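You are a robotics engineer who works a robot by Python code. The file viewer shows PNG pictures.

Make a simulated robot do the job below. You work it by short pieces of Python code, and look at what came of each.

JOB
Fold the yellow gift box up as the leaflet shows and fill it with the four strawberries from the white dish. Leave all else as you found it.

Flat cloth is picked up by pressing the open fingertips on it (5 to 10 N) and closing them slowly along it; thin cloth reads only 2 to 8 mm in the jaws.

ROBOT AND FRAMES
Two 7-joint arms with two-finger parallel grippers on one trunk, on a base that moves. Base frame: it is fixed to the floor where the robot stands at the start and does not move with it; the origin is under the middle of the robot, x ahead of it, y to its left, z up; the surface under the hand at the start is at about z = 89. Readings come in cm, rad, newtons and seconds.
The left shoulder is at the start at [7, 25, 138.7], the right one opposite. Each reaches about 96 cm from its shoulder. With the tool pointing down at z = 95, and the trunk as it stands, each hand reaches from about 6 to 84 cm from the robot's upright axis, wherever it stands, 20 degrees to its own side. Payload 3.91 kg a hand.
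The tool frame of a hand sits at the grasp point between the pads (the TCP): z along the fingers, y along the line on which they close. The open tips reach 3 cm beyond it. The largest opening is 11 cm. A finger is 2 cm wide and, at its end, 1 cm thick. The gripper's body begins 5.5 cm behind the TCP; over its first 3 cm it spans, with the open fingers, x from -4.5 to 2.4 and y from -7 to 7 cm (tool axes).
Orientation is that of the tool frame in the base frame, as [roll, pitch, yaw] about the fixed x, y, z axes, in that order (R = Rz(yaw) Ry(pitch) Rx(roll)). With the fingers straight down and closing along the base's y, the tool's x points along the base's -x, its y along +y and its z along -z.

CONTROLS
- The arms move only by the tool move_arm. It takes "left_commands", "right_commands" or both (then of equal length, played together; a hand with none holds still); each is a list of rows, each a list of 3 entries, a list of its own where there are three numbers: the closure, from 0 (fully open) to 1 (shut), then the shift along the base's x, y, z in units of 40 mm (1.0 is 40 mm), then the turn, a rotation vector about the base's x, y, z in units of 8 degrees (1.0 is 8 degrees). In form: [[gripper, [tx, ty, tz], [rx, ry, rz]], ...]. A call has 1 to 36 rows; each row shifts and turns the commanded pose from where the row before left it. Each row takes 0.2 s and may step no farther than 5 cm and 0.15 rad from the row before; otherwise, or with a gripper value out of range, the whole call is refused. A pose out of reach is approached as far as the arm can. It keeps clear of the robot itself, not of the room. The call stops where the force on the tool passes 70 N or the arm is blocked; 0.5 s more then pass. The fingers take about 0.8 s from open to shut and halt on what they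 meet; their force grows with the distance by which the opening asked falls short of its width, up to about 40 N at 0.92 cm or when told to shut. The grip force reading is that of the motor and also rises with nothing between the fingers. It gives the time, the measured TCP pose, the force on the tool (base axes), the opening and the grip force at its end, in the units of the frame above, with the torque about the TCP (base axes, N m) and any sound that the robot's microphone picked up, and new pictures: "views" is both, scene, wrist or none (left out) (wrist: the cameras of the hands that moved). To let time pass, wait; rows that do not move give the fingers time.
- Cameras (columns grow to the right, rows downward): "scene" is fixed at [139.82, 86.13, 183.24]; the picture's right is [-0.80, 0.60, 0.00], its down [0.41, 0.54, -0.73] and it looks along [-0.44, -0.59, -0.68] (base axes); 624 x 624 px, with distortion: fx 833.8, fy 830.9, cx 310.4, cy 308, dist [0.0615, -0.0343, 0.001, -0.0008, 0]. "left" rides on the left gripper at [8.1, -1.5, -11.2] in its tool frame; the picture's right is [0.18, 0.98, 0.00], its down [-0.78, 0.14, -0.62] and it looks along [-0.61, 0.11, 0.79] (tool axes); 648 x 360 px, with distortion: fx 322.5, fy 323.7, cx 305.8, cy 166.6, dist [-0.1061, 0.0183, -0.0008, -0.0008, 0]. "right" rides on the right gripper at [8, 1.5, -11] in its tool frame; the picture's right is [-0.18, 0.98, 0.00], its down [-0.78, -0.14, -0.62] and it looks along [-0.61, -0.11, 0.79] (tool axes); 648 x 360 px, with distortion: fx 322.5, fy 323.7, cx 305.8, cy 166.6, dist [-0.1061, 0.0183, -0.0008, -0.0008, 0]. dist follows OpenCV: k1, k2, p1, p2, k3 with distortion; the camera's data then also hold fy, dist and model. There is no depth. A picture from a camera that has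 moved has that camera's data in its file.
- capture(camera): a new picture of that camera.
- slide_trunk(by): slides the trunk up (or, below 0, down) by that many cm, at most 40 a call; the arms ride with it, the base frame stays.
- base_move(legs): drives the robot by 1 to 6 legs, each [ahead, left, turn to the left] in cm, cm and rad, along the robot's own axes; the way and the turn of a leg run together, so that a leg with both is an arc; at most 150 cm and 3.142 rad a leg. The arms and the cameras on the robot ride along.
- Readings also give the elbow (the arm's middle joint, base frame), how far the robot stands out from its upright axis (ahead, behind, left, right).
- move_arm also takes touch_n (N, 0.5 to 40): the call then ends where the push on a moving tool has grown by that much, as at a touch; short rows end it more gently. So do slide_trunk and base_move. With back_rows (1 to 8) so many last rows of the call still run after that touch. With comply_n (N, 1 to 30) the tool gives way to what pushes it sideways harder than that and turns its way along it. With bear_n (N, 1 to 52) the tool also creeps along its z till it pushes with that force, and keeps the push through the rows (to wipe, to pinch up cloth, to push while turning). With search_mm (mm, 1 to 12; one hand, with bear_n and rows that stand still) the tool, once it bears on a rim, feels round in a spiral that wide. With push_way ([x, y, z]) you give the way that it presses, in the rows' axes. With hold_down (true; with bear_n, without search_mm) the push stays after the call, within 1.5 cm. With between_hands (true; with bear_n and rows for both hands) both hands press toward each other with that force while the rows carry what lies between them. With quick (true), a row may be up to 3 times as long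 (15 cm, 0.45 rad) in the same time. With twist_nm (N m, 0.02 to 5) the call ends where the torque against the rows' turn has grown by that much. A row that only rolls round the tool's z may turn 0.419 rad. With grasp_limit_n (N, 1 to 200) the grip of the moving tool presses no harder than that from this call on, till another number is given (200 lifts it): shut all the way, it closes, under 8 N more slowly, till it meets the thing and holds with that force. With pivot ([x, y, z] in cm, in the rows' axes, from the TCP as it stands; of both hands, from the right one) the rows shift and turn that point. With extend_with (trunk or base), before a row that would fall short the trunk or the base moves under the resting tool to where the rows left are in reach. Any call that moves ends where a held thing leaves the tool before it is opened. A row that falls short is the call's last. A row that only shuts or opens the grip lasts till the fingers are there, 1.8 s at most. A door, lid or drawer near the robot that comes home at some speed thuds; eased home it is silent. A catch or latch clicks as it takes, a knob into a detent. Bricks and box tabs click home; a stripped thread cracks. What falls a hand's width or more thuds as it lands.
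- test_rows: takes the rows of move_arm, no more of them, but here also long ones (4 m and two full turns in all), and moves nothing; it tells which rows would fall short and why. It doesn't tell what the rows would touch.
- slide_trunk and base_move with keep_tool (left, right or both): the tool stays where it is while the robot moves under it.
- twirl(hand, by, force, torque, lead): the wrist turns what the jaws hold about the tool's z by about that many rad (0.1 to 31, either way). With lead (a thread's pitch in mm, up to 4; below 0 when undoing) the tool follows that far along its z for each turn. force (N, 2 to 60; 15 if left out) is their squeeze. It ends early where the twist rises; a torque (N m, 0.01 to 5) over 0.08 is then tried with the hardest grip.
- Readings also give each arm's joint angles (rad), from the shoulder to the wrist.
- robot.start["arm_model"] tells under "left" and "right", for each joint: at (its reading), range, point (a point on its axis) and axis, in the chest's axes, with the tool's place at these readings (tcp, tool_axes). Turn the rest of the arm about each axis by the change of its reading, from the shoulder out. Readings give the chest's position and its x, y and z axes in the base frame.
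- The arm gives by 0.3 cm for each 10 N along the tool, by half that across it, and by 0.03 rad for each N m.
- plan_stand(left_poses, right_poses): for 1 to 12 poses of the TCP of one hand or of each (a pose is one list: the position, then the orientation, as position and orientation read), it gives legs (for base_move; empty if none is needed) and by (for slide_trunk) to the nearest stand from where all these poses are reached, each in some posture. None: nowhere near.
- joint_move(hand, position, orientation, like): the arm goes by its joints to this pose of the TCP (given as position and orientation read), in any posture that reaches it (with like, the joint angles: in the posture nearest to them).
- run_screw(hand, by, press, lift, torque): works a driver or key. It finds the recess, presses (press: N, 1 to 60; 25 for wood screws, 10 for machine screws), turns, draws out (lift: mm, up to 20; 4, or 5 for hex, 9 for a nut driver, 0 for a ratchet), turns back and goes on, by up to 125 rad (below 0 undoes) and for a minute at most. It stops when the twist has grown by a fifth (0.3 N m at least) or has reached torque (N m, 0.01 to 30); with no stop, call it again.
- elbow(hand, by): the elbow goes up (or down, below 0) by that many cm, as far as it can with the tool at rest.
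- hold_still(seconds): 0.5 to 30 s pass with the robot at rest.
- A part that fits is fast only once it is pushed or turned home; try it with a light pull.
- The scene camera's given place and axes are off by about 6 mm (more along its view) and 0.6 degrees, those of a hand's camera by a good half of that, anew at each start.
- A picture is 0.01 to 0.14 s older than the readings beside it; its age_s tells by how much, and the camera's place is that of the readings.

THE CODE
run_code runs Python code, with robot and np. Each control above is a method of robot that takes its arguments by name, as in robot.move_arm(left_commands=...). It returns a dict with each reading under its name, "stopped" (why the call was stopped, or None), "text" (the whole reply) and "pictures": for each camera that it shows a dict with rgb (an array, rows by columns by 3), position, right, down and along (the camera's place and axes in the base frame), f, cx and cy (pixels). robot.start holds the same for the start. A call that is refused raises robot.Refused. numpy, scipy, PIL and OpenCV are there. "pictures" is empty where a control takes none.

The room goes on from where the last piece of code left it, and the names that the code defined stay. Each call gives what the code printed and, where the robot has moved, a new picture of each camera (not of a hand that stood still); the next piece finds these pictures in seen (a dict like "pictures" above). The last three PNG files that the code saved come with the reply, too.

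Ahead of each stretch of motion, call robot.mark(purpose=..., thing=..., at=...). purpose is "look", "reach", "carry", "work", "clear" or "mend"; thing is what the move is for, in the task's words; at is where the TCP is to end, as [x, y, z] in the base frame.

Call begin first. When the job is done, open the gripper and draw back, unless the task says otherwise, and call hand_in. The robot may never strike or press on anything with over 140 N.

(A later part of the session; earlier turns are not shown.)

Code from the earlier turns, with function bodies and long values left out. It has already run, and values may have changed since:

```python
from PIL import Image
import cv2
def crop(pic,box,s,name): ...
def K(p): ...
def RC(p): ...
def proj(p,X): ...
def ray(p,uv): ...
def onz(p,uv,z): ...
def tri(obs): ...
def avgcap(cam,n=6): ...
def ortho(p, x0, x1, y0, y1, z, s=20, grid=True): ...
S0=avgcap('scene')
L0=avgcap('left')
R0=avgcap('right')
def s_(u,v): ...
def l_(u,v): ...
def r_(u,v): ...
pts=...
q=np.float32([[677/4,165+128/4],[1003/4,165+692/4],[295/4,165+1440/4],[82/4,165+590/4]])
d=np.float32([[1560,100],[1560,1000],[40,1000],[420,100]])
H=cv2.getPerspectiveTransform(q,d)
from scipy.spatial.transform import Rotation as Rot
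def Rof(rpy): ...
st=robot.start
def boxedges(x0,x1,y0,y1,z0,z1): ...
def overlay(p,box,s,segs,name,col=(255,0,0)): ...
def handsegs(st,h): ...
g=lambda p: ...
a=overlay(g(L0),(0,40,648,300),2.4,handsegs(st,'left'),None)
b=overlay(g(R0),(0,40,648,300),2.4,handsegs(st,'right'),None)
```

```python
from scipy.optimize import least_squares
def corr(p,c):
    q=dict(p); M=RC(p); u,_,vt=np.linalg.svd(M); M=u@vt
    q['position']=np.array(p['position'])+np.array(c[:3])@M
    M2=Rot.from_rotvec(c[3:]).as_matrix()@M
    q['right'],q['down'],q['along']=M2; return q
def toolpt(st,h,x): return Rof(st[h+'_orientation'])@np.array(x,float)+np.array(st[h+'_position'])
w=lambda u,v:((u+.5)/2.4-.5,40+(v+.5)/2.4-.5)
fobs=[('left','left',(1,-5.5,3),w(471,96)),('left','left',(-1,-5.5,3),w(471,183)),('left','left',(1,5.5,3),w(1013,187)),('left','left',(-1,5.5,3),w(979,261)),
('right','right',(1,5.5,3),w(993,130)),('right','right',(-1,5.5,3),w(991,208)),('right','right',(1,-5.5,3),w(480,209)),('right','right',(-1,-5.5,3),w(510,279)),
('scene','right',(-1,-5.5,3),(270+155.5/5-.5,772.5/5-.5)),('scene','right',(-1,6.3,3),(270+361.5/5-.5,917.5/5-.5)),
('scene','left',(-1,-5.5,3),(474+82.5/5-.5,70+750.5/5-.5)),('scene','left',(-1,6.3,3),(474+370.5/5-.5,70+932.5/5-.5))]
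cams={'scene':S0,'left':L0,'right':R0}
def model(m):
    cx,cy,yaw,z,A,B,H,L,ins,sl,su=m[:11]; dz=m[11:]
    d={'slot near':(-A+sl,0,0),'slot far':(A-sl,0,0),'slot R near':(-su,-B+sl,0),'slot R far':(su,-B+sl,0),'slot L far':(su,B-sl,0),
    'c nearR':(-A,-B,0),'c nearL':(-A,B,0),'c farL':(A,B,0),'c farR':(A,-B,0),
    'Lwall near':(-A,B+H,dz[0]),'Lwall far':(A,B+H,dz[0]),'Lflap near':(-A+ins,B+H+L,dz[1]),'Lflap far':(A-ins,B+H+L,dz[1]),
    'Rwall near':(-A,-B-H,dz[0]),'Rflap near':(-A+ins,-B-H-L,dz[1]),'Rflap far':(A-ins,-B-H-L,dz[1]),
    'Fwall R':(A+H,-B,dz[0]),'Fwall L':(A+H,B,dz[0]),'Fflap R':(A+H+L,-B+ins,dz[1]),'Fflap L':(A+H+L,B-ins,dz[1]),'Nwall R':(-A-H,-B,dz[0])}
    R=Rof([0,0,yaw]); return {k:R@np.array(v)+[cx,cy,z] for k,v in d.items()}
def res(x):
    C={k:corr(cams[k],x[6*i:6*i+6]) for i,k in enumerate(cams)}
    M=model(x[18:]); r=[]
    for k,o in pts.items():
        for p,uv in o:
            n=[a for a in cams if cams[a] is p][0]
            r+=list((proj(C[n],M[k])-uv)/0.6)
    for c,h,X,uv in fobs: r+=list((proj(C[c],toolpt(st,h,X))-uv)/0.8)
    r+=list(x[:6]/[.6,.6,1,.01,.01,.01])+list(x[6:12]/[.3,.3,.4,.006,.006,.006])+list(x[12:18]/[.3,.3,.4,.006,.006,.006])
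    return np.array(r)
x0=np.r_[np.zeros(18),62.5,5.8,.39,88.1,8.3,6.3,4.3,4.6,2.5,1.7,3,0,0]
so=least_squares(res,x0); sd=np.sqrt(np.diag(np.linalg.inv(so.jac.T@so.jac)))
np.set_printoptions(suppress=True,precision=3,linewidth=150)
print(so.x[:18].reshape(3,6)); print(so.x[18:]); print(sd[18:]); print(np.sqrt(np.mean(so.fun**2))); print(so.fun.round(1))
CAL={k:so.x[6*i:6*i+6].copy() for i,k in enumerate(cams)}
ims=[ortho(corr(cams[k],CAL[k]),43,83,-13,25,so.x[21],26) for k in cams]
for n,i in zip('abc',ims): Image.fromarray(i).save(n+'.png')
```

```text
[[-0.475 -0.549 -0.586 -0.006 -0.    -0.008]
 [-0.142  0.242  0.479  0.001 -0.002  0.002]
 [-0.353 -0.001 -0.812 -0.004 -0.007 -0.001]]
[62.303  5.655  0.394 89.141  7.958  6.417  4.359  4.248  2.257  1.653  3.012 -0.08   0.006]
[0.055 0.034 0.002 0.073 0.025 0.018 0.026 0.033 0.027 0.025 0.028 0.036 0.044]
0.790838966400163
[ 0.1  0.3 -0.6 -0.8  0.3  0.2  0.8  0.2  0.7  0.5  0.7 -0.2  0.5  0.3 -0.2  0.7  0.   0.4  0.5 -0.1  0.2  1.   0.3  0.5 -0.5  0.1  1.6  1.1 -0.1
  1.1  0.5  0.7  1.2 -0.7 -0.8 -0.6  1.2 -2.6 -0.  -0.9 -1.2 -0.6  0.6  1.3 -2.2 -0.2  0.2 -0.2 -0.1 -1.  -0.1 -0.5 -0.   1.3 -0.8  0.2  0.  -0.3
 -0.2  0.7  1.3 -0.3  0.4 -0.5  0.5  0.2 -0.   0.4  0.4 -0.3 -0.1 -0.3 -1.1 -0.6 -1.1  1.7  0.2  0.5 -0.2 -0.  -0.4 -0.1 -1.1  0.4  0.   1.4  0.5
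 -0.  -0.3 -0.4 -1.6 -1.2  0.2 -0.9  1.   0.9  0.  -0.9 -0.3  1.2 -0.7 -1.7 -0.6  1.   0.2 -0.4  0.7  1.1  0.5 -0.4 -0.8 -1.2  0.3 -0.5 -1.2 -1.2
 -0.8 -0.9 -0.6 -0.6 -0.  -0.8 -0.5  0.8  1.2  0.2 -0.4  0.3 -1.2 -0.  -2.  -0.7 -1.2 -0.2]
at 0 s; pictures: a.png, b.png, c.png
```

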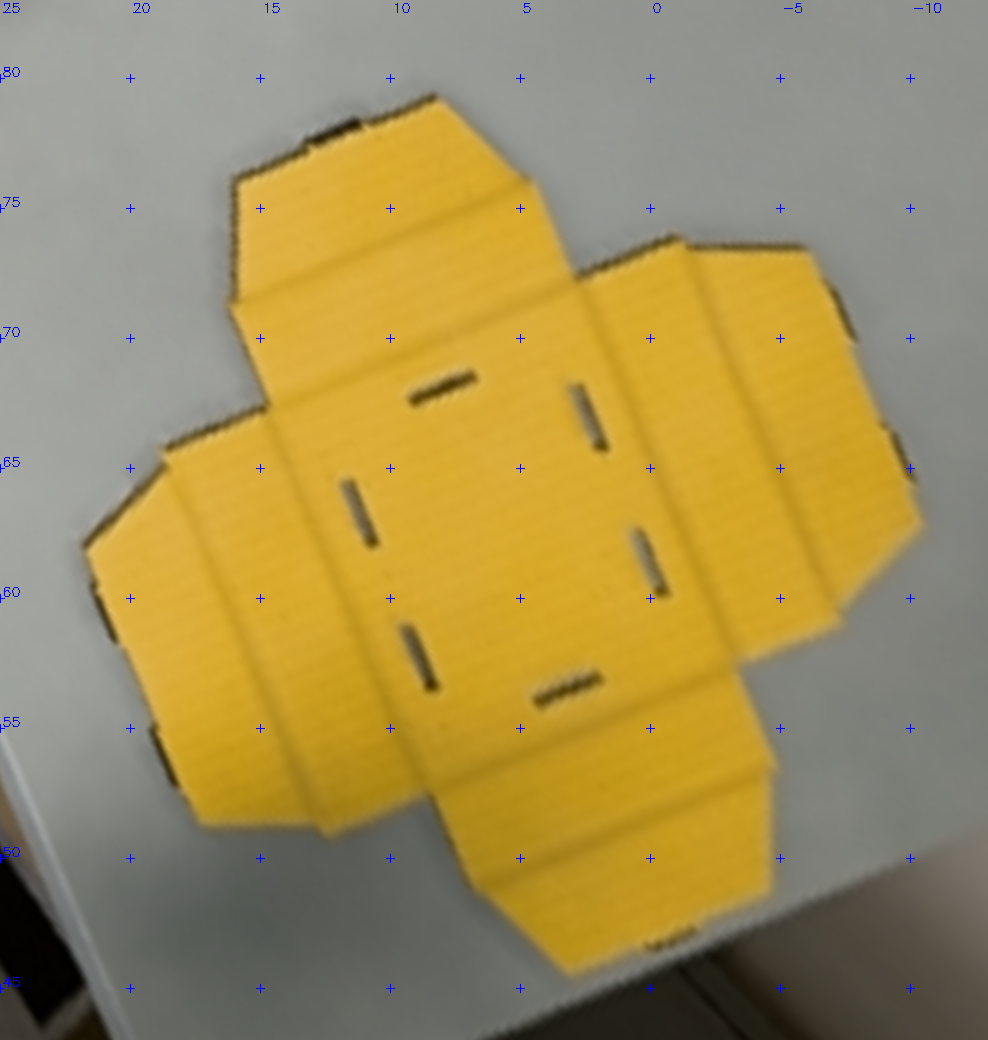

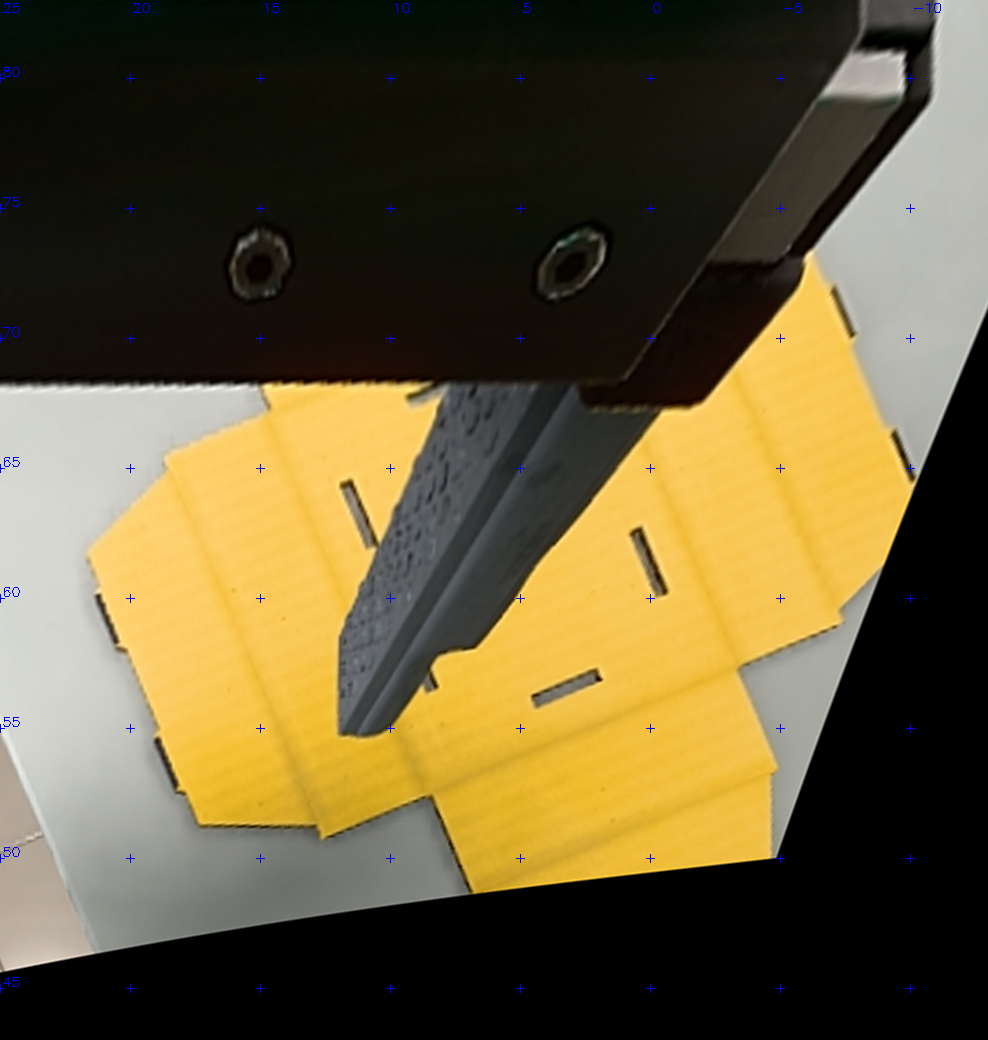

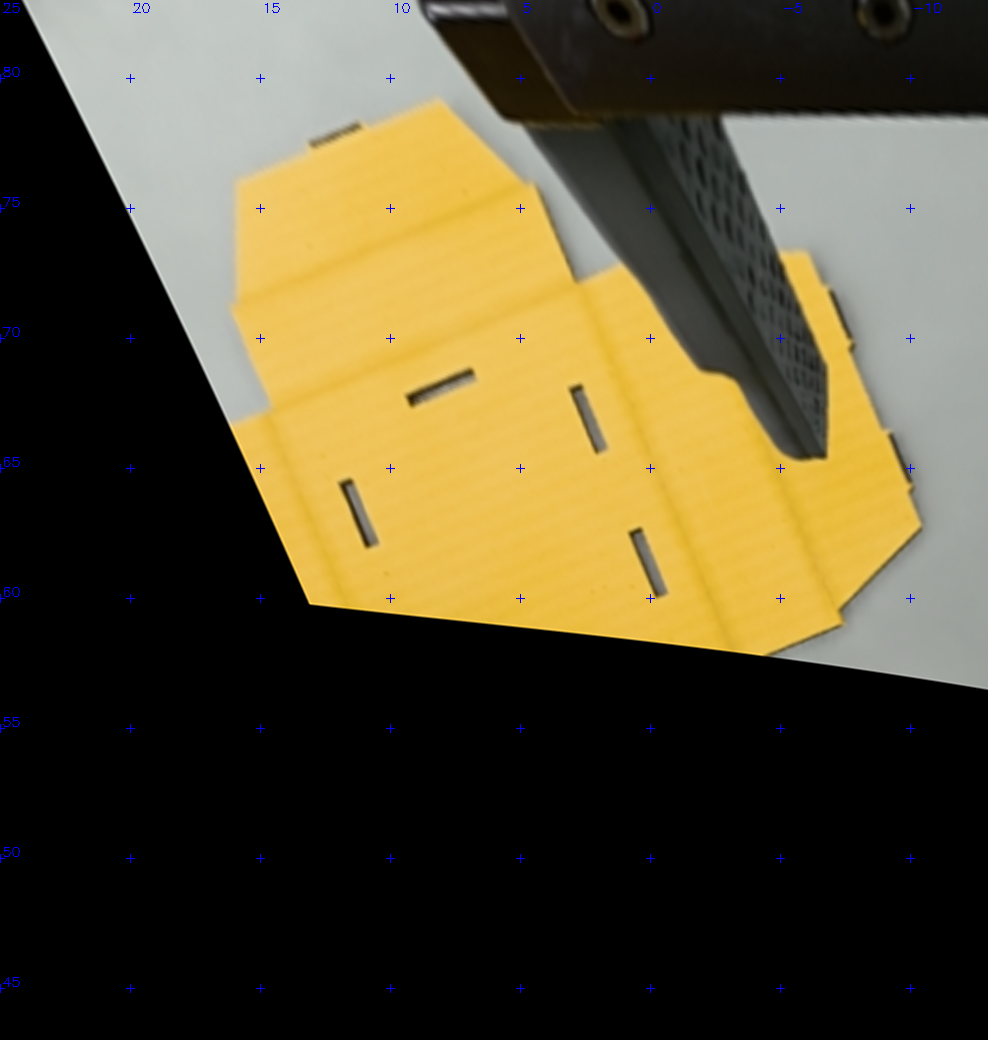

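```python
BC=np.array([62.30,5.66,88.9]); BY=0.394; A_,B_=7.96,6.42; Hh,Lf,Tb=4.2,4.4,0.25
def RB(): return Rof([0,0,BY])
def W(p): return BC+RB()@np.array(p,float)
def Bx(p): return RB().T@(np.array(p,float)-BC)
RD=np.diag([-1.,1,-1])
d2r=np.pi/180
def ori(yaw=0,lean=(0,0),a=0):
    # yaw (deg) relative to box; top of the tool leans by a deg toward box direction lean
    R=Rof([0,0,yaw*d2r])@RD
    if a:
        l=np.array([lean[0],lean[1],0.]); l/=np.linalg.norm(l)
        R=Rot.from_rotvec(np.cross([0,0,1],l)*a*d2r).as_matrix()@R
    return RB()@R
last=dict(st)
def cur(h): return np.array(last[h+'_position'],float),Rof(last[h+'_orientation'])
def rows_from(p0,R0,poses):
    out=[]
    for g_,p,R in poses:
        out.append([float(np.clip(g_,0,1)),list(map(float,(p-p0)/4)),list(map(float,Rot.from_matrix(R@R0.T).as_rotvec()/(8*d2r)))]); p0,R0=p,R
    return out
def tst(h,poses):
    r=robot.test_rows(**{h+'_commands':rows_from(*cur(h),[(0,p,R) for p,R in poses])}); return r['text']
def tcp_for(tipw,R,loc): return tipw-R@np.array(loc,float)
Rh=ori(0,(0,-1),38); ph=tcp_for(W((3,-3.5,.25)),Rh,(0,-1,3))
print('hold R',tst('right',[(ph,Rh)]))
for nm,h,o,half,yaw in[('left','left',(0,1),B_,0),('right','right',(0,-1),B_,0),('far','right',(1,0),A_,90),('near','right',(-1,0),A_,90),('far','left',(1,0),A_,-90),('near','left',(-1,0),A_,-90)]:
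    o3=np.array([o[0],o[1],0.]); ps=[]
    for s,z,a in[(5,3,4),(0,7,15),(0,7,30),(0,7,45),(-1,4,5)]:
        ps.append((W(o3*(half+s)+[0,0,z]),ori(yaw,o,a)))
    print(nm,h,tst(h,ps))
Sc=corr(S0,CAL['scene'])
for nm,uv,z in[('tab corner R',(277,180),88.9),('corner L',(535,261),88.9),('edge L far',(330,623),88.9),('leaflet',(256,339),88.9),('leaflet2',(71,534),88.9),('s1',(285,406),91),('s2',(330,412),91),('s3',(262,441),91),('s4',(322,450),91)]:
    X=onz(Sc,uv,z)[0]; print(nm,X,Bx(X))
```

```text
hold R every row is in reach
left left every row is in reach
right right every row is in reach
far right right hand would fall short: row 1, 2, 3, 4, 5 (row 1: the arm is stretched; short by 5.9 cm and 0.349 rad; another posture of the arm reaches the last pose; with extend_with the robot looks for a place from which the rows are in reach)
near right every row is in reach
far left left hand would fall short: row 4, 5 (row 4: the arm is stretched; short by 0.0 cm and 0.262 rad; another posture of the arm reaches the last pose; with extend_with the robot looks for a place from which the rows are in reach)
near left every row is in reach
tab corner R [ 59.369 -31.889  88.9  ] [-17.121 -33.547   0.   ]
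corner L [38.057 17.625 88.9  ] [-17.793  20.355  -0.   ]
edge L far [109.399  48.567  88.9  ] [59.961 21.539  0.   ]
leaflet [89.011  3.499 88.9  ] [ 23.835 -12.25   -0.   ]
leaflet2 [128.433  18.552  88.9  ] [ 66.015 -13.483   0.   ]
s1 [94.747 19.45  91.   ] [35.254  0.278  2.1  ]
s2 [90.248 24.372 91.   ] [32.989  6.55   2.1  ]
s3 [101.108  22.696  91.   ] [42.375  0.833  2.1  ]
s4 [95.409 29.094 91.   ] [39.568  8.928  2.1  ]
at 0 s; pictures: scene
```

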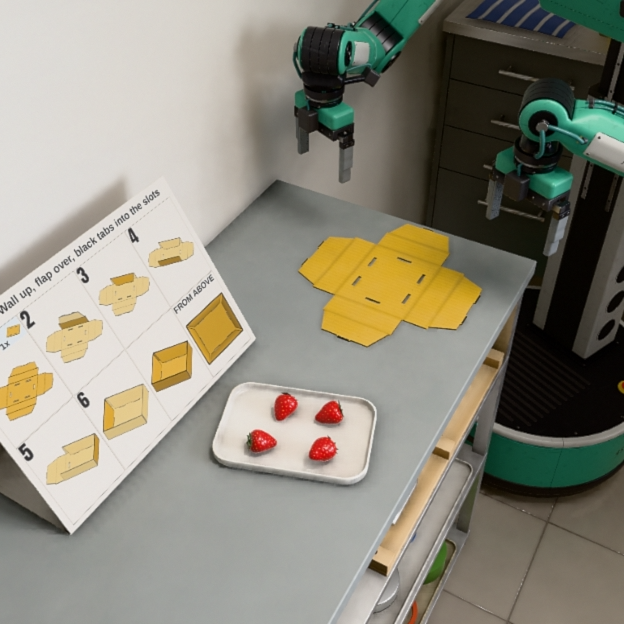

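```python
from scipy.spatial import cKDTree
from scipy.spatial.transform import Slerp
def boxpts(x0,x1,y0,y1,z0,z1,d=.5):
    ax=[np.linspace(a,b,max(2,int(abs(b-a)/d)+1)) for a,b in((x0,x1),(y0,y1),(z0,z1))]
    G=np.stack(np.meshgrid(*ax,indexing='ij'),-1); m=np.ones(G.shape[:3],bool); m[1:-1,1:-1,1:-1]=False; return G[m]
_s=np.random.RandomState(0).randn(900,3); _s/=np.linalg.norm(_s,axis=1,keepdims=True)
def handpts(h,p,R,gap):
    g=gap/2; cy=1.7 if h=='right' else -1.7
    Q=[boxpts(-1,1,g,g+1,0,3),boxpts(-1,1,-g-1,-g,0,3),boxpts(-1,1,g,g+1.7,-5.5,0),boxpts(-1,1,-g-1.7,-g,-5.5,0),boxpts(-2.4,2.4,-5.6,5.6,-9.5,-5.5),boxpts(-4.5,-2.4,-2,2,-9.5,-5.5),boxpts(-3,3,-3,3,-15,-9.5),boxpts(3,10.5,cy-1.5,cy+1.5,-13.5,-10),_s*5.8+[0,0,-19.3]]
    return np.vstack(Q)@R.T+p
def clear(l,r): return cKDTree(handpts('left',*l)).query(handpts('right',*r))[0].min()
CMD={h:[0.0,*cur(h)] for h in('left','right')}
def gc(gap): return float(np.clip(1-gap/11,0,1))
def path(h,wps,n=None,v=2.2,wv=.11,ease=True):
    # wps: (closure,p,R); returns n poses along a rounded polyline
    k=[tuple(CMD[h])]+list(wps)
    c=[max(np.linalg.norm(b[1]-a[1])/v,Rot.from_matrix(b[2]@a[2].T).magnitude()/wv,abs(b[0]-a[0])/.25,1e-3) for a,b in zip(k,k[1:])]
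    T=np.r_[0,np.cumsum(c)]
    if n is None: n=max(2,int(np.ceil(T[-1]*(1.15 if ease else 1))))
    t=np.arange(1,n+1)/n
    if ease: t=t-0.35*np.sin(2*np.pi*t)/(2*np.pi)
    t=np.clip(t*T[-1],0,T[-1]); sl=Slerp(T,Rot.from_matrix([a[2] for a in k])); Pp=np.array([a[1] for a in k])
    return [(np.interp(x,T,[a[0] for a in k]),np.array([np.interp(x,T,Pp[:,i]) for i in range(3)]),sl(x).as_matrix()) for x in t]
def show(r,hs=('left','right')):
    print('t',r['time'],'stopped:',r['stopped'],[ (k,r[k]) for k in r if k not in st and k!='pictures'])
    for h in hs:
        p,R=cur(h); print(h,'box',Bx(p).round(2),'err',(RB().T@(p-CMD[h][1])).round(2),round(Rot.from_matrix(R@CMD[h][2].T).magnitude(),3),'F',(RB().T@np.array(r[h+'_contact_force'])).round(1),'T',(RB().T@np.array(r[h+'_wrist_torque'])).round(2),'gap',r[h+'_finger_gap'],r[h+'_grasp_force'],'elbow',Bx(r[h+'_elbow']).round(0),'q',np.round(r[h+'_joint angles'],2))
def play(left=None,right=None,sync=False,quiet=False,**kw):
    a={}; T={'left':left,'right':right}
    for h,ps in T.items():
        if ps: a[h+'_commands']=rows_from(CMD[h][1],CMD[h][2],ps)
    r=robot.move_arm(**a,**kw); last.update(r)
    for h,ps in T.items():
        if ps: CMD[h]=list(ps[-1])
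    if not quiet: show(r)
    if sync or r['stopped']:
        for h,ps in T.items():
            if ps: CMD[h][1]=cur(h)[0]
    return r
def both(lw,rw,**k):
    n=max(len(path('left',lw,**k)),len(path('right',rw,**k))); return path('left',lw,n=n,**k),path('right',rw,n=n,**k)
SIDE={'L':((0,1),B_),'R':((0,-1),B_),'F':((1,0),A_),'N':((-1,0),A_)}
def wp(side,s,z,a,gap,off=0,yaw=0,fing='O'):
    # pose with the tip edge of the outer (or inner) pad at s (outward of the wall crease), z above the table
    o,half=SIDE[side]; o3=np.array([o[0],o[1],0.]); t3=np.array([1.,0,0]) if o[0]==0 else np.array([0,1.,0])
    R=ori(yaw,o,a); sg=np.sign(R[:,1]@(RB()@o3))*(1 if fing=='O' else -1)
    return (gc(gap),tcp_for(W(o3*(half+s)+t3*off+[0,0,z]),R,(0,sg*gap/2,3)),R)
Rh=ori(0,(0,-1),38); ph=tcp_for(W((4.5,-3.2,.25)),Rh,(0,-1,3))
for a in[(9.5,0,5,8),(5,4,10,8),(.3,3,45,9),(.3,5,0,5),(.3,1,0,2),(-1,5,10,8)]:
    g_,p,R=wp('L',*a); print(a,round(clear((p,R,a[3]),(ph,Rh,0)),1))
up=np.array([0,0,1.])
lp,rp=both([wp('L',9.7,1.2,5,8)],[(1,ph+1.2*up,Rh)])
print(len(lp))
robot.mark(purpose='reach',thing='yellow gift box: floor and edge of the left flap',at=list(lp[-1][1]))
k=len(lp)//2
r=play(lp[:k],rp[:k])
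if Bx(r['right_elbow'])[1]>-29 and not r['stopped']:
    r=play(lp[k:],rp[k:])
print(r['text'])
```

```text
(9.5, 0, 5, 8) 8.8
(5, 4, 10, 8) 6.0
(0.3, 3, 45, 9) 3.2
(0.3, 5, 0, 5) 3.0
(0.3, 1, 0, 2) 3.4
(-1, 5, 10, 8) 1.1
13
t 2.3 stopped: None [("left joints allow a turn about the tool's z of", [4.189, -2.269]), ("right joints allow a turn about the tool's z of", [2.967, -3.665])]
left box [-3.32 16.36 11.2 ] err [-0.02  0.09 -0.08] 0.008 F [ 0.2  0.4 -0.3] T [-0.01  0.03 -0.02] gap 9.69 0.2 elbow [-16.  52.  24.] q [ 0.65  0.63 -0.88  1.85  0.91 -1.74  1.07]
right box [ -3.45 -12.26  10.32] err [ 0.14  0.05 -0.04] 0.004 F [ 0.1 -0.2  0.3] T [ 0.04 -0.05 -0.02] gap 6.05 0.0 elbow [-40. -24.  22.] q [ 0.73  0.21 -0.69  1.34  0.88 -1.7   0.49]
t 5.0 stopped: None [("left joints allow a turn about the tool's z of", [4.363, -2.443]), ("right joints allow a turn about the tool's z of", [3.142, -2.967])]
left box [-0.26 12.47  4.63] err [-0.26  0.07  0.09] 0.002 F [ 0.3  0.2 -0.4] T [-0.01 -0.04 -0.02] gap 7.9 0.0 elbow [-17.  48.  21.] q [ 0.62  0.51 -0.87  1.62  0.81 -1.59  1.17]
right box [ 4.47 -4.12  4.33] err [-0.03  0.14 -0.1 ] 0.005 F [-0.3  0.5 -0.3] T [0.02 0.02 0.  ] gap 0.0 31.2 elbow [-33. -16.  25.] q [ 0.86 -0.06 -0.61  0.69  1.08 -1.48 -0.04]
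time: 5.0
left_position: [57.27, 17.07, 93.53]
left_orientation: [-3.056, 0.001, -2.748]
left_contact_force: [0.2, 0.3, -0.4]
left_wrist_torque: [0.01, -0.04, -0.02]
left_finger_gap: 7.9
left_grasp_force: 0.0
left_joint angles: [0.616, 0.508, -0.869, 1.621, 0.806, -1.592, 1.166]
left_elbow: [28.64, 43.4, 110.05]
right_position: [68.01, 3.57, 93.23]
right_orientation: [2.482, -0.002, -2.75]
right_contact_force: [-0.5, 0.3, -0.3]
right_wrist_torque: [0.01, 0.03, 0.0]
right_finger_gap: 0.0
right_grasp_force: 31.2
right_joint angles: [0.859, -0.058, -0.609, 0.693, 1.079, -1.477, -0.035]
right_elbow: [38.2, -21.86, 113.69]
left joints allow a turn about the tool's z of: [4.363, -2.443]
right joints allow a turn about the tool's z of: [3.142, -2.967]
trunk travel left (down, up): [-82.2, 11.8]
robot x, y, heading: [-0.26, -0.18, -0.004]
stands out: [78.1, 29.0, 51.9, 31.4]
chest position: [0.64, 0.3, 138.63]
chest axes: [[1.0, 0.0, -0.0042], [0.0, 1.0, -0.0008], [0.0042, 0.0008, 1.0]]
at 5 s; pictures: scene, right, left
```

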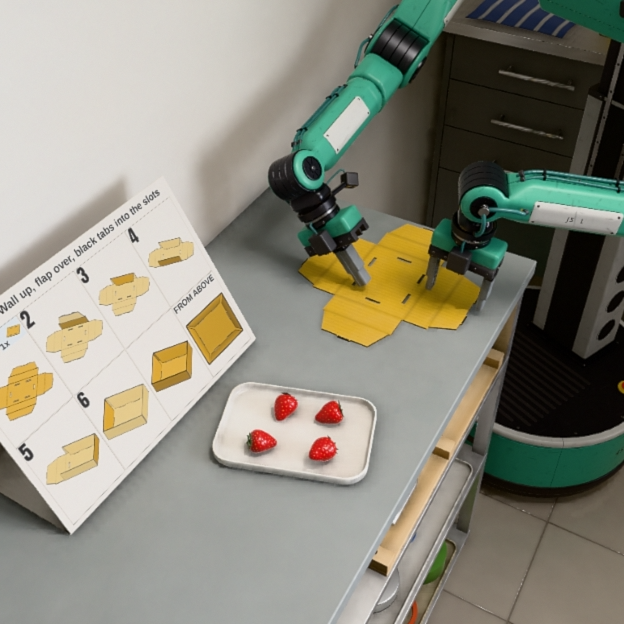

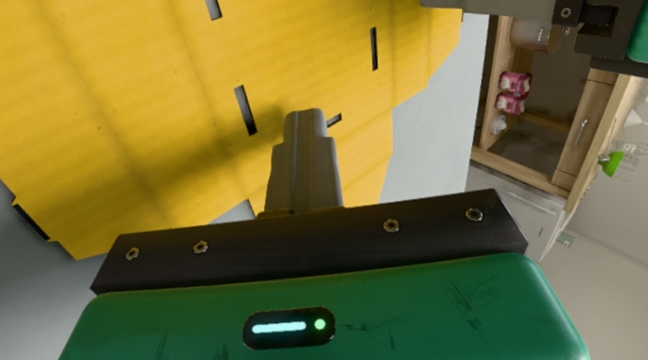

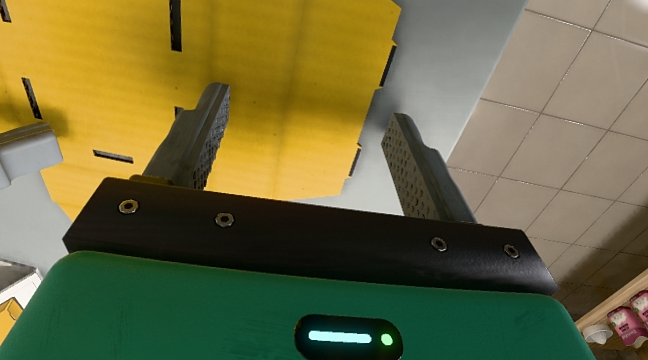

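```python
V1={k:seen[k] for k in seen}; st1=dict(last)
robot.mark(purpose='work',thing='hold the floor of the yellow gift box down',at=list(ph))
r=play(right=[(1,ph+.6*up,Rh),(1,ph+.1*up,Rh)]+[(1,ph+.1*up,Rh)]*3,bear_n=15,push_way=[0,0,-1],hold_down=True,sync=True)
print(r['text'][-600:])
print('tipR',Bx(toolpt(last,'right',(0,-1,3))))
e=wp('L',9.5,-.5,5,8)
robot.mark(purpose='reach',thing='edge of the left long flap',at=list(e[1]))
r=play(left=path('left',[e],n=12,ease=False),touch_n=2)
def tipO(h,side):
    o,half=SIDE[side]; o3=np.array([o[0],o[1],0.]); p,R=cur(h); sg=np.sign(R[:,1]@(RB()@o3)); g=last[h+'_finger_gap']/2
    a=Bx(p+R@[0,sg*g,3]); b=Bx(p+R@[0,-sg*g,3]); return np.array([a@o3-half,a[2]]).round(2),np.array([b@o3-half,b[2]]).round(2)
print(tipO('left','L'))
```

```text
t 6.2 stopped: None [('left_mean force', [0.28, -0.33, 0.03]), ('right_mean force', [-2.57, -2.52, 18.26]), ('right_still pressing with', 15), ("right joints allow a turn about the tool's z of", [3.142, -2.793])]
left box [-0.37 12.33  4.64] err [-0.37 -0.07  0.1 ] 0.002 F [ 0.4 -0.3 -0.4] T [-0.01 -0.02  0.01] gap 7.9 0.1 elbow [-17.  48.  22.] q [ 0.62  0.51 -0.87  1.61  0.81 -1.59  1.16]
right box [ 4.42 -4.14  3.03] err [-0.08  0.12 -0.3 ] 0.005 F [-3.5 -1.2 16.4] T [0.13 0.12 0.04] gap 0.0 30.7 elbow [-32. -16.  25.] q [ 0.87 -0.08 -0.6   0.62  1.08 -1.45 -0.09]
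ntact_force: [-2.8, -2.5, 16.4]
right_mean force: [-2.57, -2.52, 18.26]
right_still pressing with: 15
right_wrist_torque: [0.07, 0.16, 0.04]
right_finger_gap: 0.0
right_grasp_force: 30.7
right_joint angles: [0.871, -0.075, -0.602, 0.616, 1.082, -1.45, -0.086]
right_elbow: [38.56, -21.1, 114.37]
right joints allow a turn about the tool's z of: [3.142, -2.793]
trunk travel left (down, up): [-82.2, 11.8]
robot x, y, heading: [-0.26, -0.18, -0.004]
stands out: [78.0, 29.0, 51.8, 31.3]
chest position: [0.36, 0.04, 138.72]
chest axes: [[1.0, 0.0, -0.0022], [0.0, 1.0, -0.0004], [0.0022, 0.0004, 1.0]]
tipR [ 4.42  -3.068  0.056]
t 8.7 stopped: stopped in row 10 (left hand): the force on the tool changed by as much as was asked; the commanded pose now lies on the row's line, as far along as the tool got [('right_still pressing with', 15), ("left joints allow a turn about the tool's z of", [4.363, -2.443]), ('stopped in row 10 (left hand)', "the force on the tool changed by as much as was asked; the commanded pose now lies on the row's line, as far along as the tool got")]
left box [-0.25 12.25  3.56] err [-0.25  0.06  0.72] 0.002 F [0.  1.4 0.7] T [-0.01  0.01  0.01] gap 7.9 0.0 elbow [-17.  47.  21.] q [ 0.61  0.5  -0.88  1.59  0.8  -1.57  1.16]
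right box [ 4.42 -4.13  3.05] err [0.   0.01 0.02] 0.006 F [-2.5  0.2 15.3] T [0.16 0.13 0.01] gap 0.0 31.2 elbow [-32. -16.  25.] q [ 0.87 -0.07 -0.6   0.62  1.08 -1.45 -0.08]
(array([9.51, 0.23]), array([1.64, 0.91]))
at 9 s; pictures: scene, right, left
```

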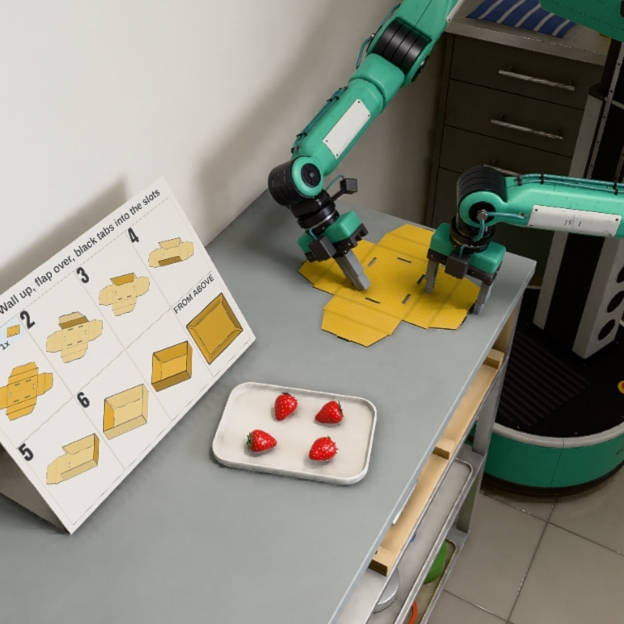

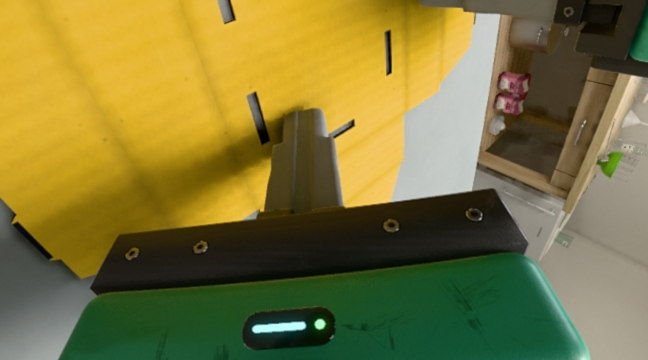

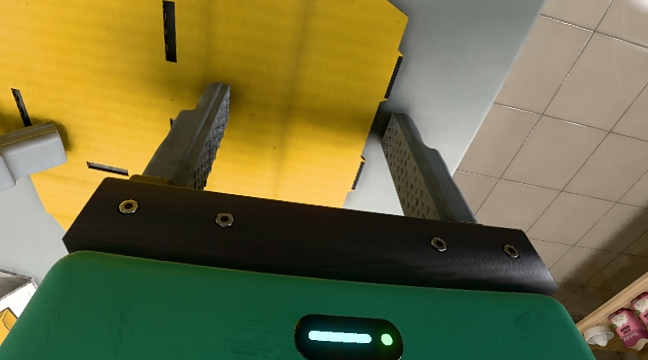

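```python
V2={k:seen[k] for k in seen}; st2=dict(last)
e=wp('L',8.0,.21,5,8,off=-.25)
robot.mark(purpose='reach',thing='edge of the left long flap',at=list(e[1]))
r=play(left=path('left',[e],n=10,ease=False),touch_n=4)
print(tipO('left','L'))
p=robot.capture(camera='left')['pictures']['left']
crop(g(p),(280,20,500,220),5,'a.png')
```

```text
t 10.1 stopped: stopped in row 5 (left hand): the force on the tool changed by as much as was asked; the commanded pose now lies on the row's line, as far along as the tool got [('right_still pressing with', 15), ("left joints allow a turn about the tool's z of", [4.363, -2.443]), ('stopped in row 5 (left hand)', "the force on the tool changed by as much as was asked; the commanded pose now lies on the row's line, as far along as the tool got")]
left box [-0.25 11.76  3.57] err [0.   1.06 0.02] 0.002 F [-0.4  0.2 -1.2] T [-0.   -0.01 -0.01] gap 7.9 0.1 elbow [-17.  46.  21.] q [ 0.61  0.49 -0.88  1.59  0.79 -1.57  1.16]
right box [ 4.42 -4.13  3.05] err [0.   0.01 0.02] 0.006 F [-2.8 -0.3 14.4] T [0.13 0.1  0.05] gap 0.0 30.4 elbow [-32. -16.  25.] q [ 0.87 -0.07 -0.6   0.62  1.08 -1.45 -0.08]
(array([9.01, 0.24]), array([1.14, 0.92]))
at 10 s; pictures: scene, left, a.png
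```

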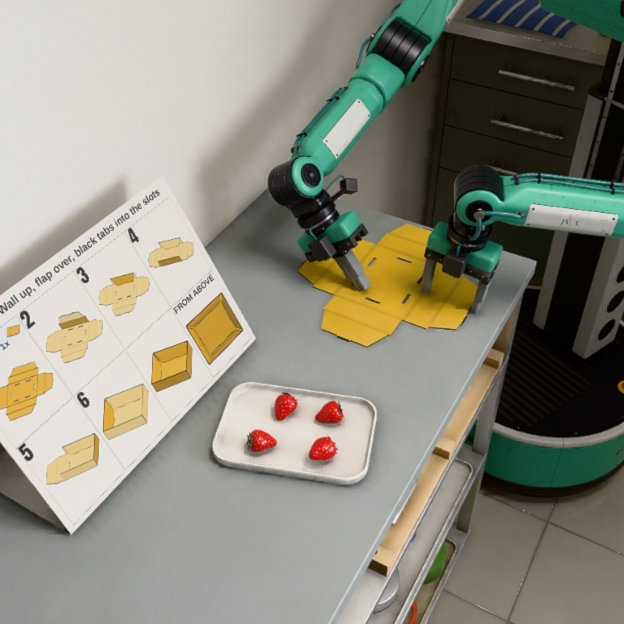

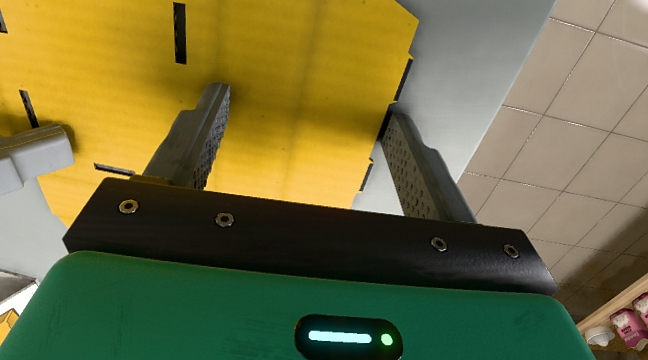

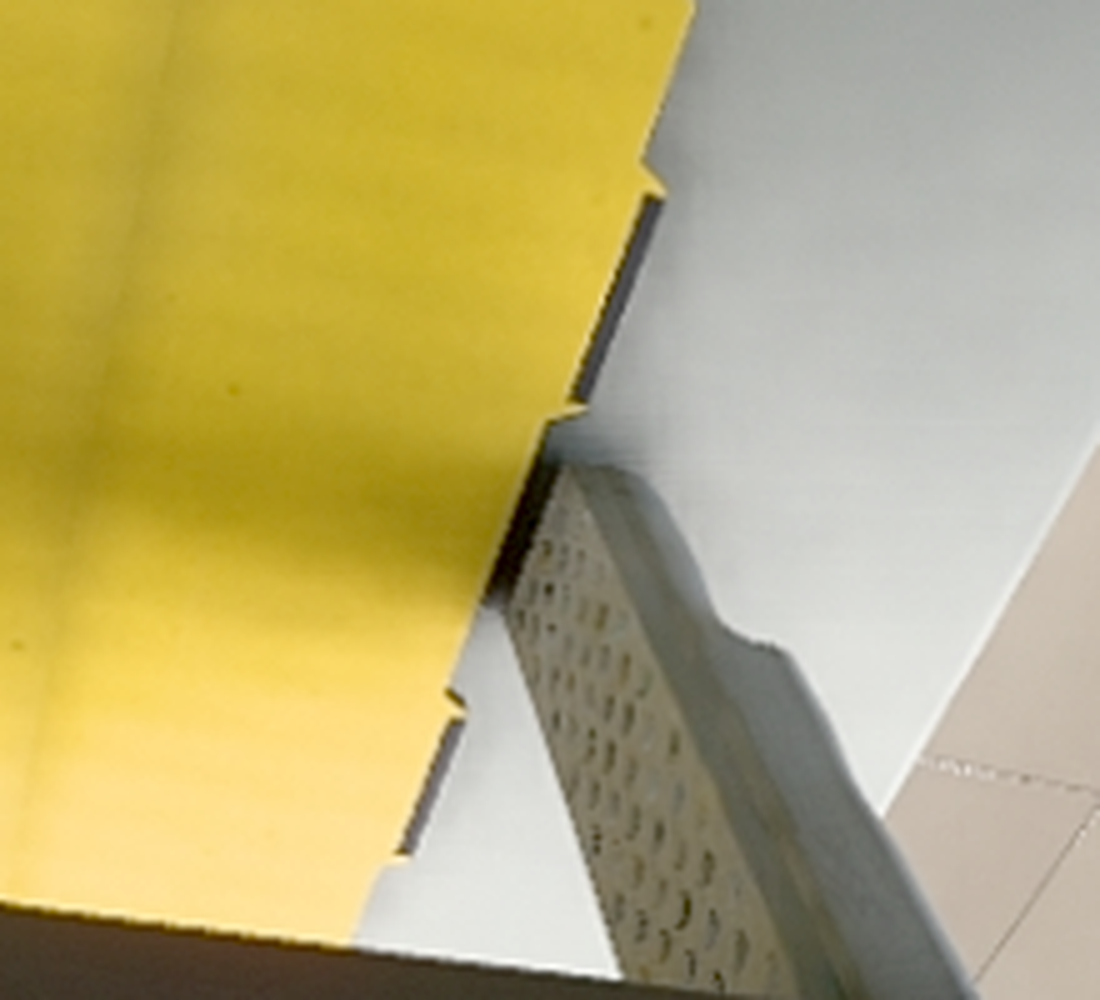

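```python
def mf(h): return (RB().T@np.array(last[h+'_mean force'])).round(2)
def fm(h,n=8):
    F=[]
    for i in range(n):
        r=robot.capture(camera=h)
        if h+'_contact_force' in r: F.append(r[h+'_contact_force'])
    return (RB().T@np.mean(F,0)).round(2) if F else None
print(fm('left',3), robot.capture(camera='left')['text'])
for s in (8.8,8.6,8.45):
    e=wp('L',s,.25,5,8,off=-.25)
    r=play(left=[e]*3,quiet=True); print(s,tipO('left','L'),mf('left'),mf('right'),r['left_finger_gap'],r['left_grasp_force'])
    if mf('left')[1]>3: break
p=robot.capture(camera='left')['pictures']['left']
crop(g(p),(280,20,500,220),5,'a.png')
```

```text
None taken
8.8 (array([8.87, 0.25]), array([0.99, 0.91])) [0.03 0.17 1.25] [-2.21 -0.71 15.18] 7.91 0.1
8.6 (array([8.84, 0.18]), array([0.96, 0.84])) [-0.84  1.17  1.57] [-2.37 -0.67 14.48] 7.91 0.8
8.45 (array([8.59, 0.1 ]), array([0.71, 0.78])) [-0.47  2.47  0.11] [-2.74 -0.86 14.6 ] 7.91 1.4
at 12 s; pictures: scene, a.png
```

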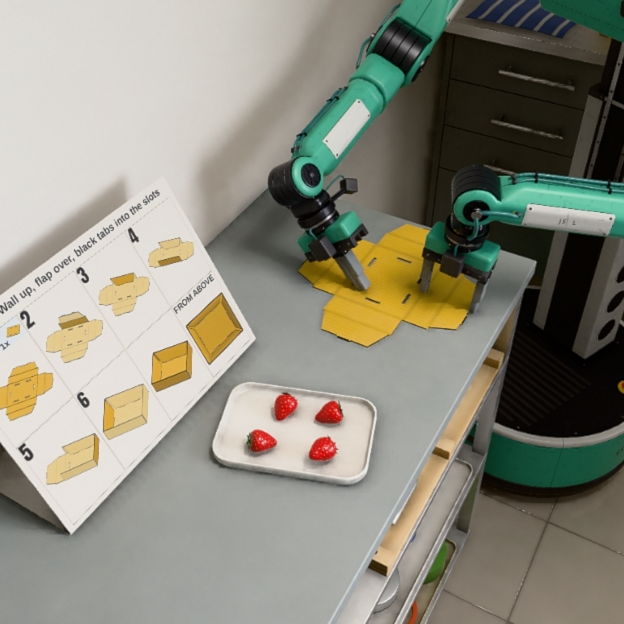

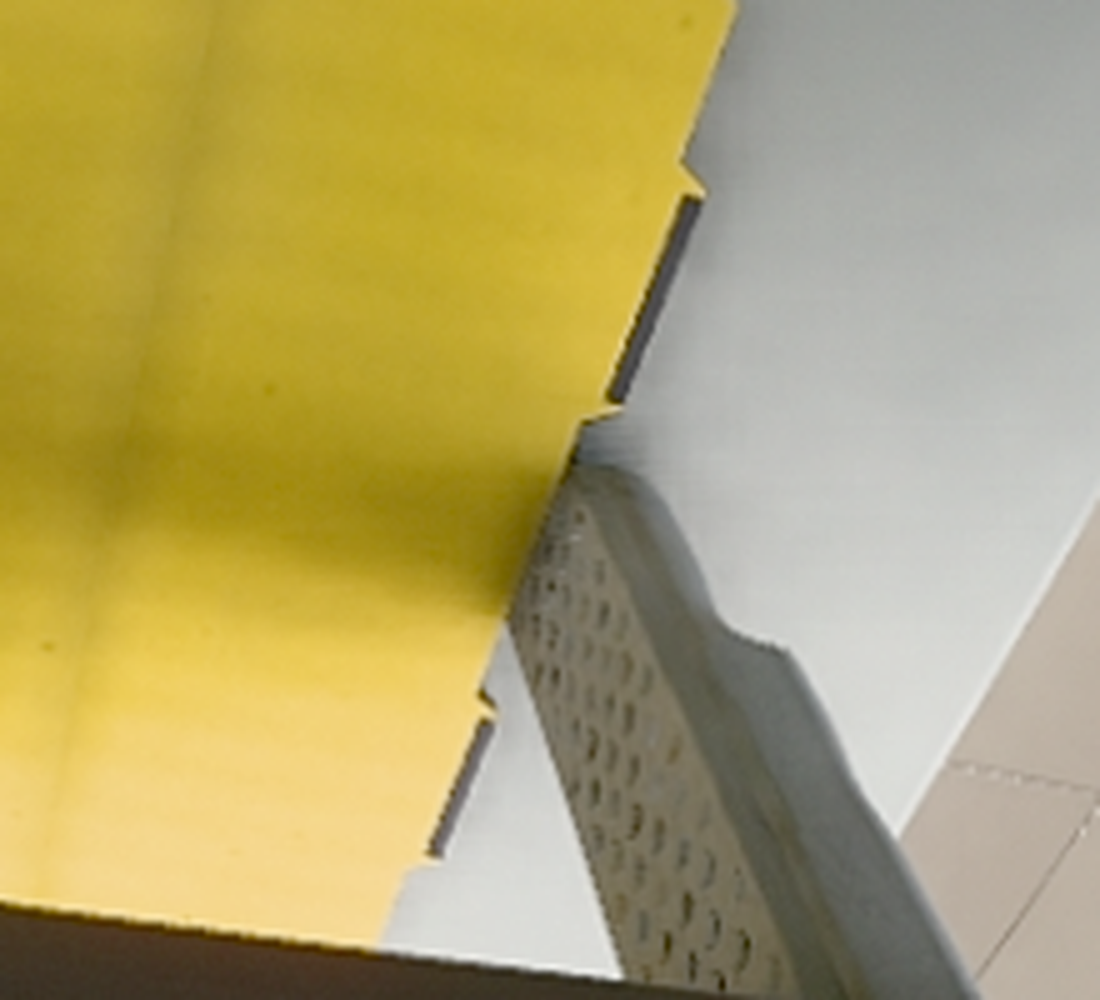

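```python
ws=[wp('L',s,z,a,8,off=-.25) for s,z,a in[(8.33,.45,5),(8.25,1.3,6),(7.85,2.7,9)]]
robot.mark(purpose='work',thing='fold up the left long wall of the yellow gift box',at=list(ws[-1][1]))
ps=[ws[0]]; sv=CMD['left']; CMD['left']=list(ws[0]); ps+=path('left',ws[1:],n=6,ease=False); CMD['left']=sv
r=play(left=ps+[ps[-1]]*2); print(tipO('left','L'),mf('left'))
def cap(c): return corr(robot.capture(camera=c)['pictures'][c],CAL[c])
crop(cap('scene'),(280,165,540,365),5,'a.png');
```

```text
t 14.9 stopped: None [('left_mean force', [0.05, -0.11, 0.18]), ('right_mean force', [-1.84, -1.61, 14.89]), ('right_still pressing with', 15), ("left joints allow a turn about the tool's z of", [4.363, -2.443])]
left box [-0.24 10.93  6.22] err [ 0.01  0.14 -0.07] 0.004 F [-0.  -0.3  0.2] T [-0.01 -0.04 -0.01] gap 7.92 0.0 elbow [-17.  47.  21.] q [ 0.62  0.49 -0.84  1.63  0.83 -1.57  1.16]
right box [ 4.43 -4.14  3.05] err [0.01 0.01 0.02] 0.006 F [-2.6 -1.1 15.3] T [0.16 0.07 0.02] gap 0.0 30.5 elbow [-32. -16.  25.] q [ 0.87 -0.07 -0.6   0.62  1.08 -1.45 -0.08]
(array([7.96, 2.65]), array([0.14, 3.87])) [ 0.   -0.12  0.18]
at 15 s; pictures: scene, left, a.png
```

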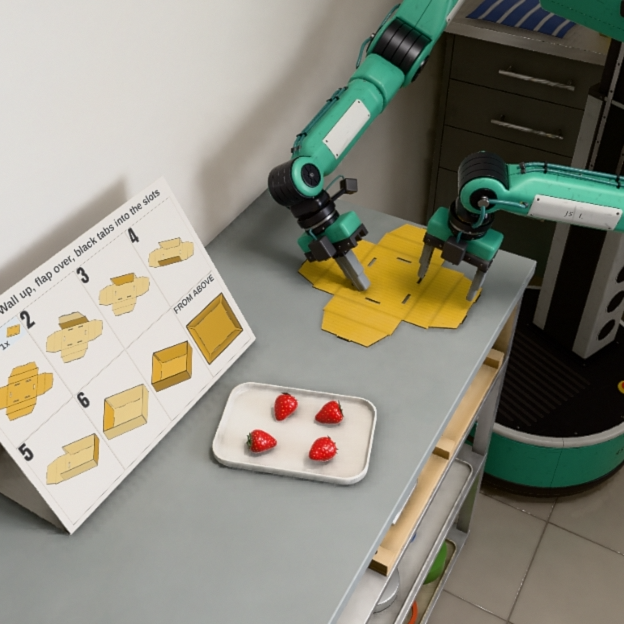

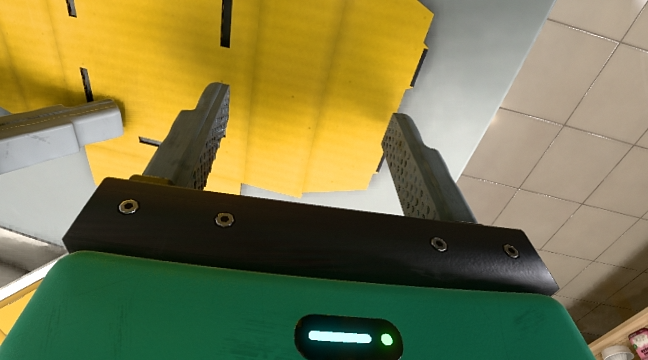

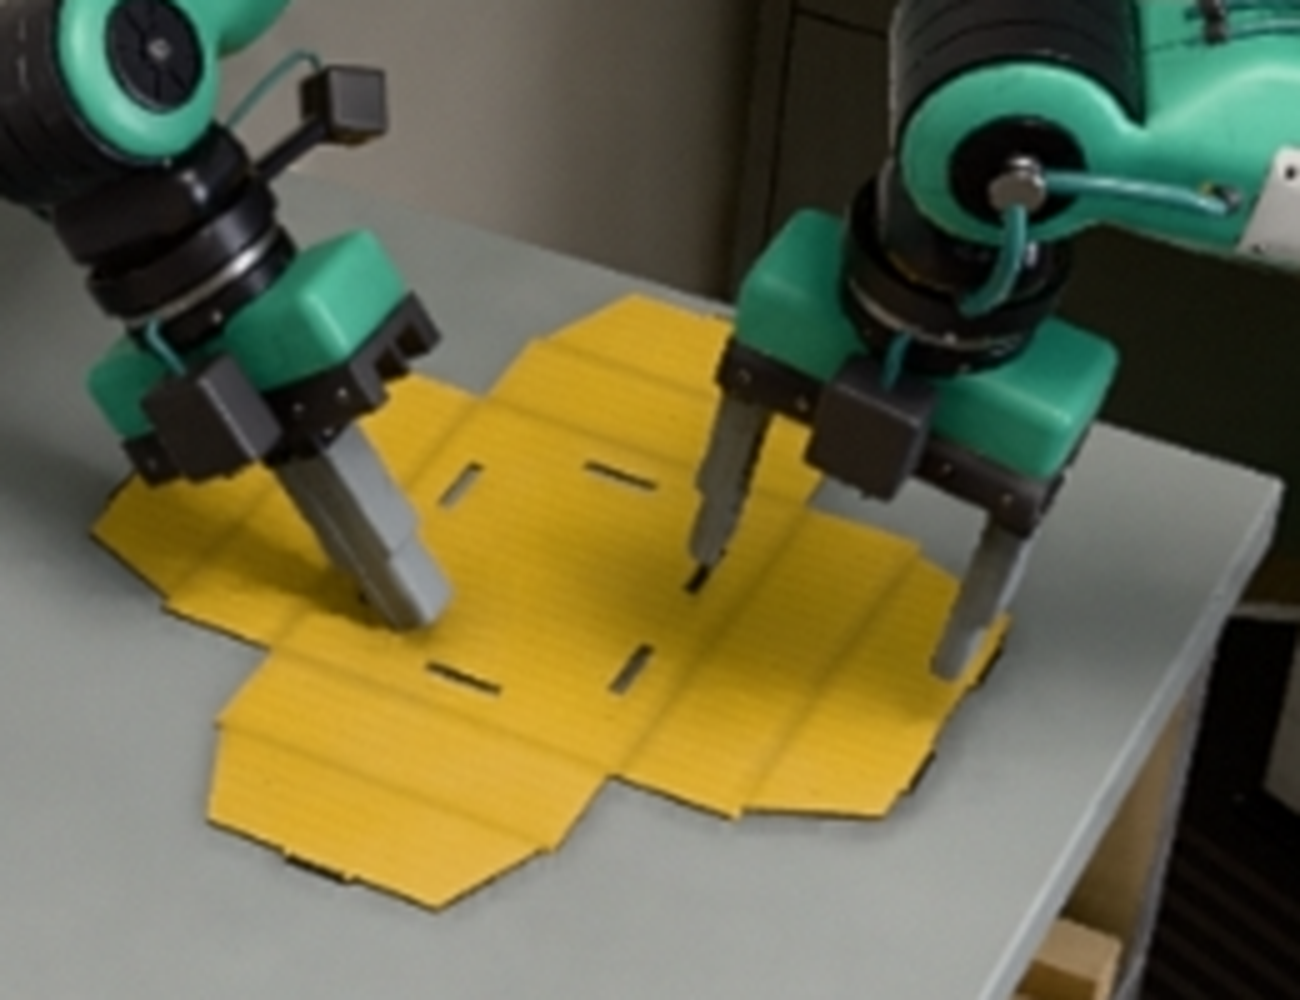

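```python
ZT=0.3  # top of the card in box frame
def sidepts(side,th,ph):
    o,half=SIDE[side]; o3=np.array([o[0],o[1],0.]); t3=np.array([1.,0,0]) if o[0]==0 else np.array([0,1.,0]); w_=A_ if o[0]==0 else B_
    th*=d2r; ps=th+ph*d2r
    a=o3*half+up*ZT; b=a+Hh*(o3*np.cos(th)+up*np.sin(th)); c=b+Lf*(o3*np.cos(ps)+up*np.sin(ps))
    return [W(x) for x in(a-t3*w_,b-t3*w_,c-t3*(w_-2.26),c+t3*(w_-2.26),b+t3*w_,a+t3*w_)]
def boxsegs(ang):
    S=[]
    for s in SIDE:
        q=sidepts(s,*ang.get(s,(0,0))); S+=list(zip(q,q[1:]+q[:1]))+[(q[1],q[4])]
    for u_,v_,du,dv in[(3.01,B_-1.65,1.3,0),(-3.01,B_-1.65,1.3,0),(3.01,1.65-B_,1.3,0),(-3.01,1.65-B_,1.3,0),(A_-1.65,0,0,1.3),(1.65-A_,0,0,1.3)]:
        S.append((W((u_-du,v_-dv,ZT)),W((u_+du,v_+dv,ZT))))
    return S
S1=corr(avgcap('scene'),CAL['scene']); L1=corr(avgcap('left'),CAL['left'])
a=overlay(Sc,(390,260,500,345),7,boxsegs({}),None); b=overlay(S1,(390,260,500,345),7,boxsegs({}),None)
Image.fromarray(np.hstack([a,b])).save('a.png')
a=overlay(L1,(0,0,480,210),3,boxsegs({}),None); b=overlay(corr(V2['left'],CAL['left']),(0,0,480,210),3,boxsegs({}),None)
Image.fromarray(np.vstack([a,b])).save('b.png')
overlay(corr(avgcap('right'),CAL['right']),(0,0,520,290),3,boxsegs({}),'c.png');
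```

```text
at 15 s; pictures: a.png, b.png, c.png
```

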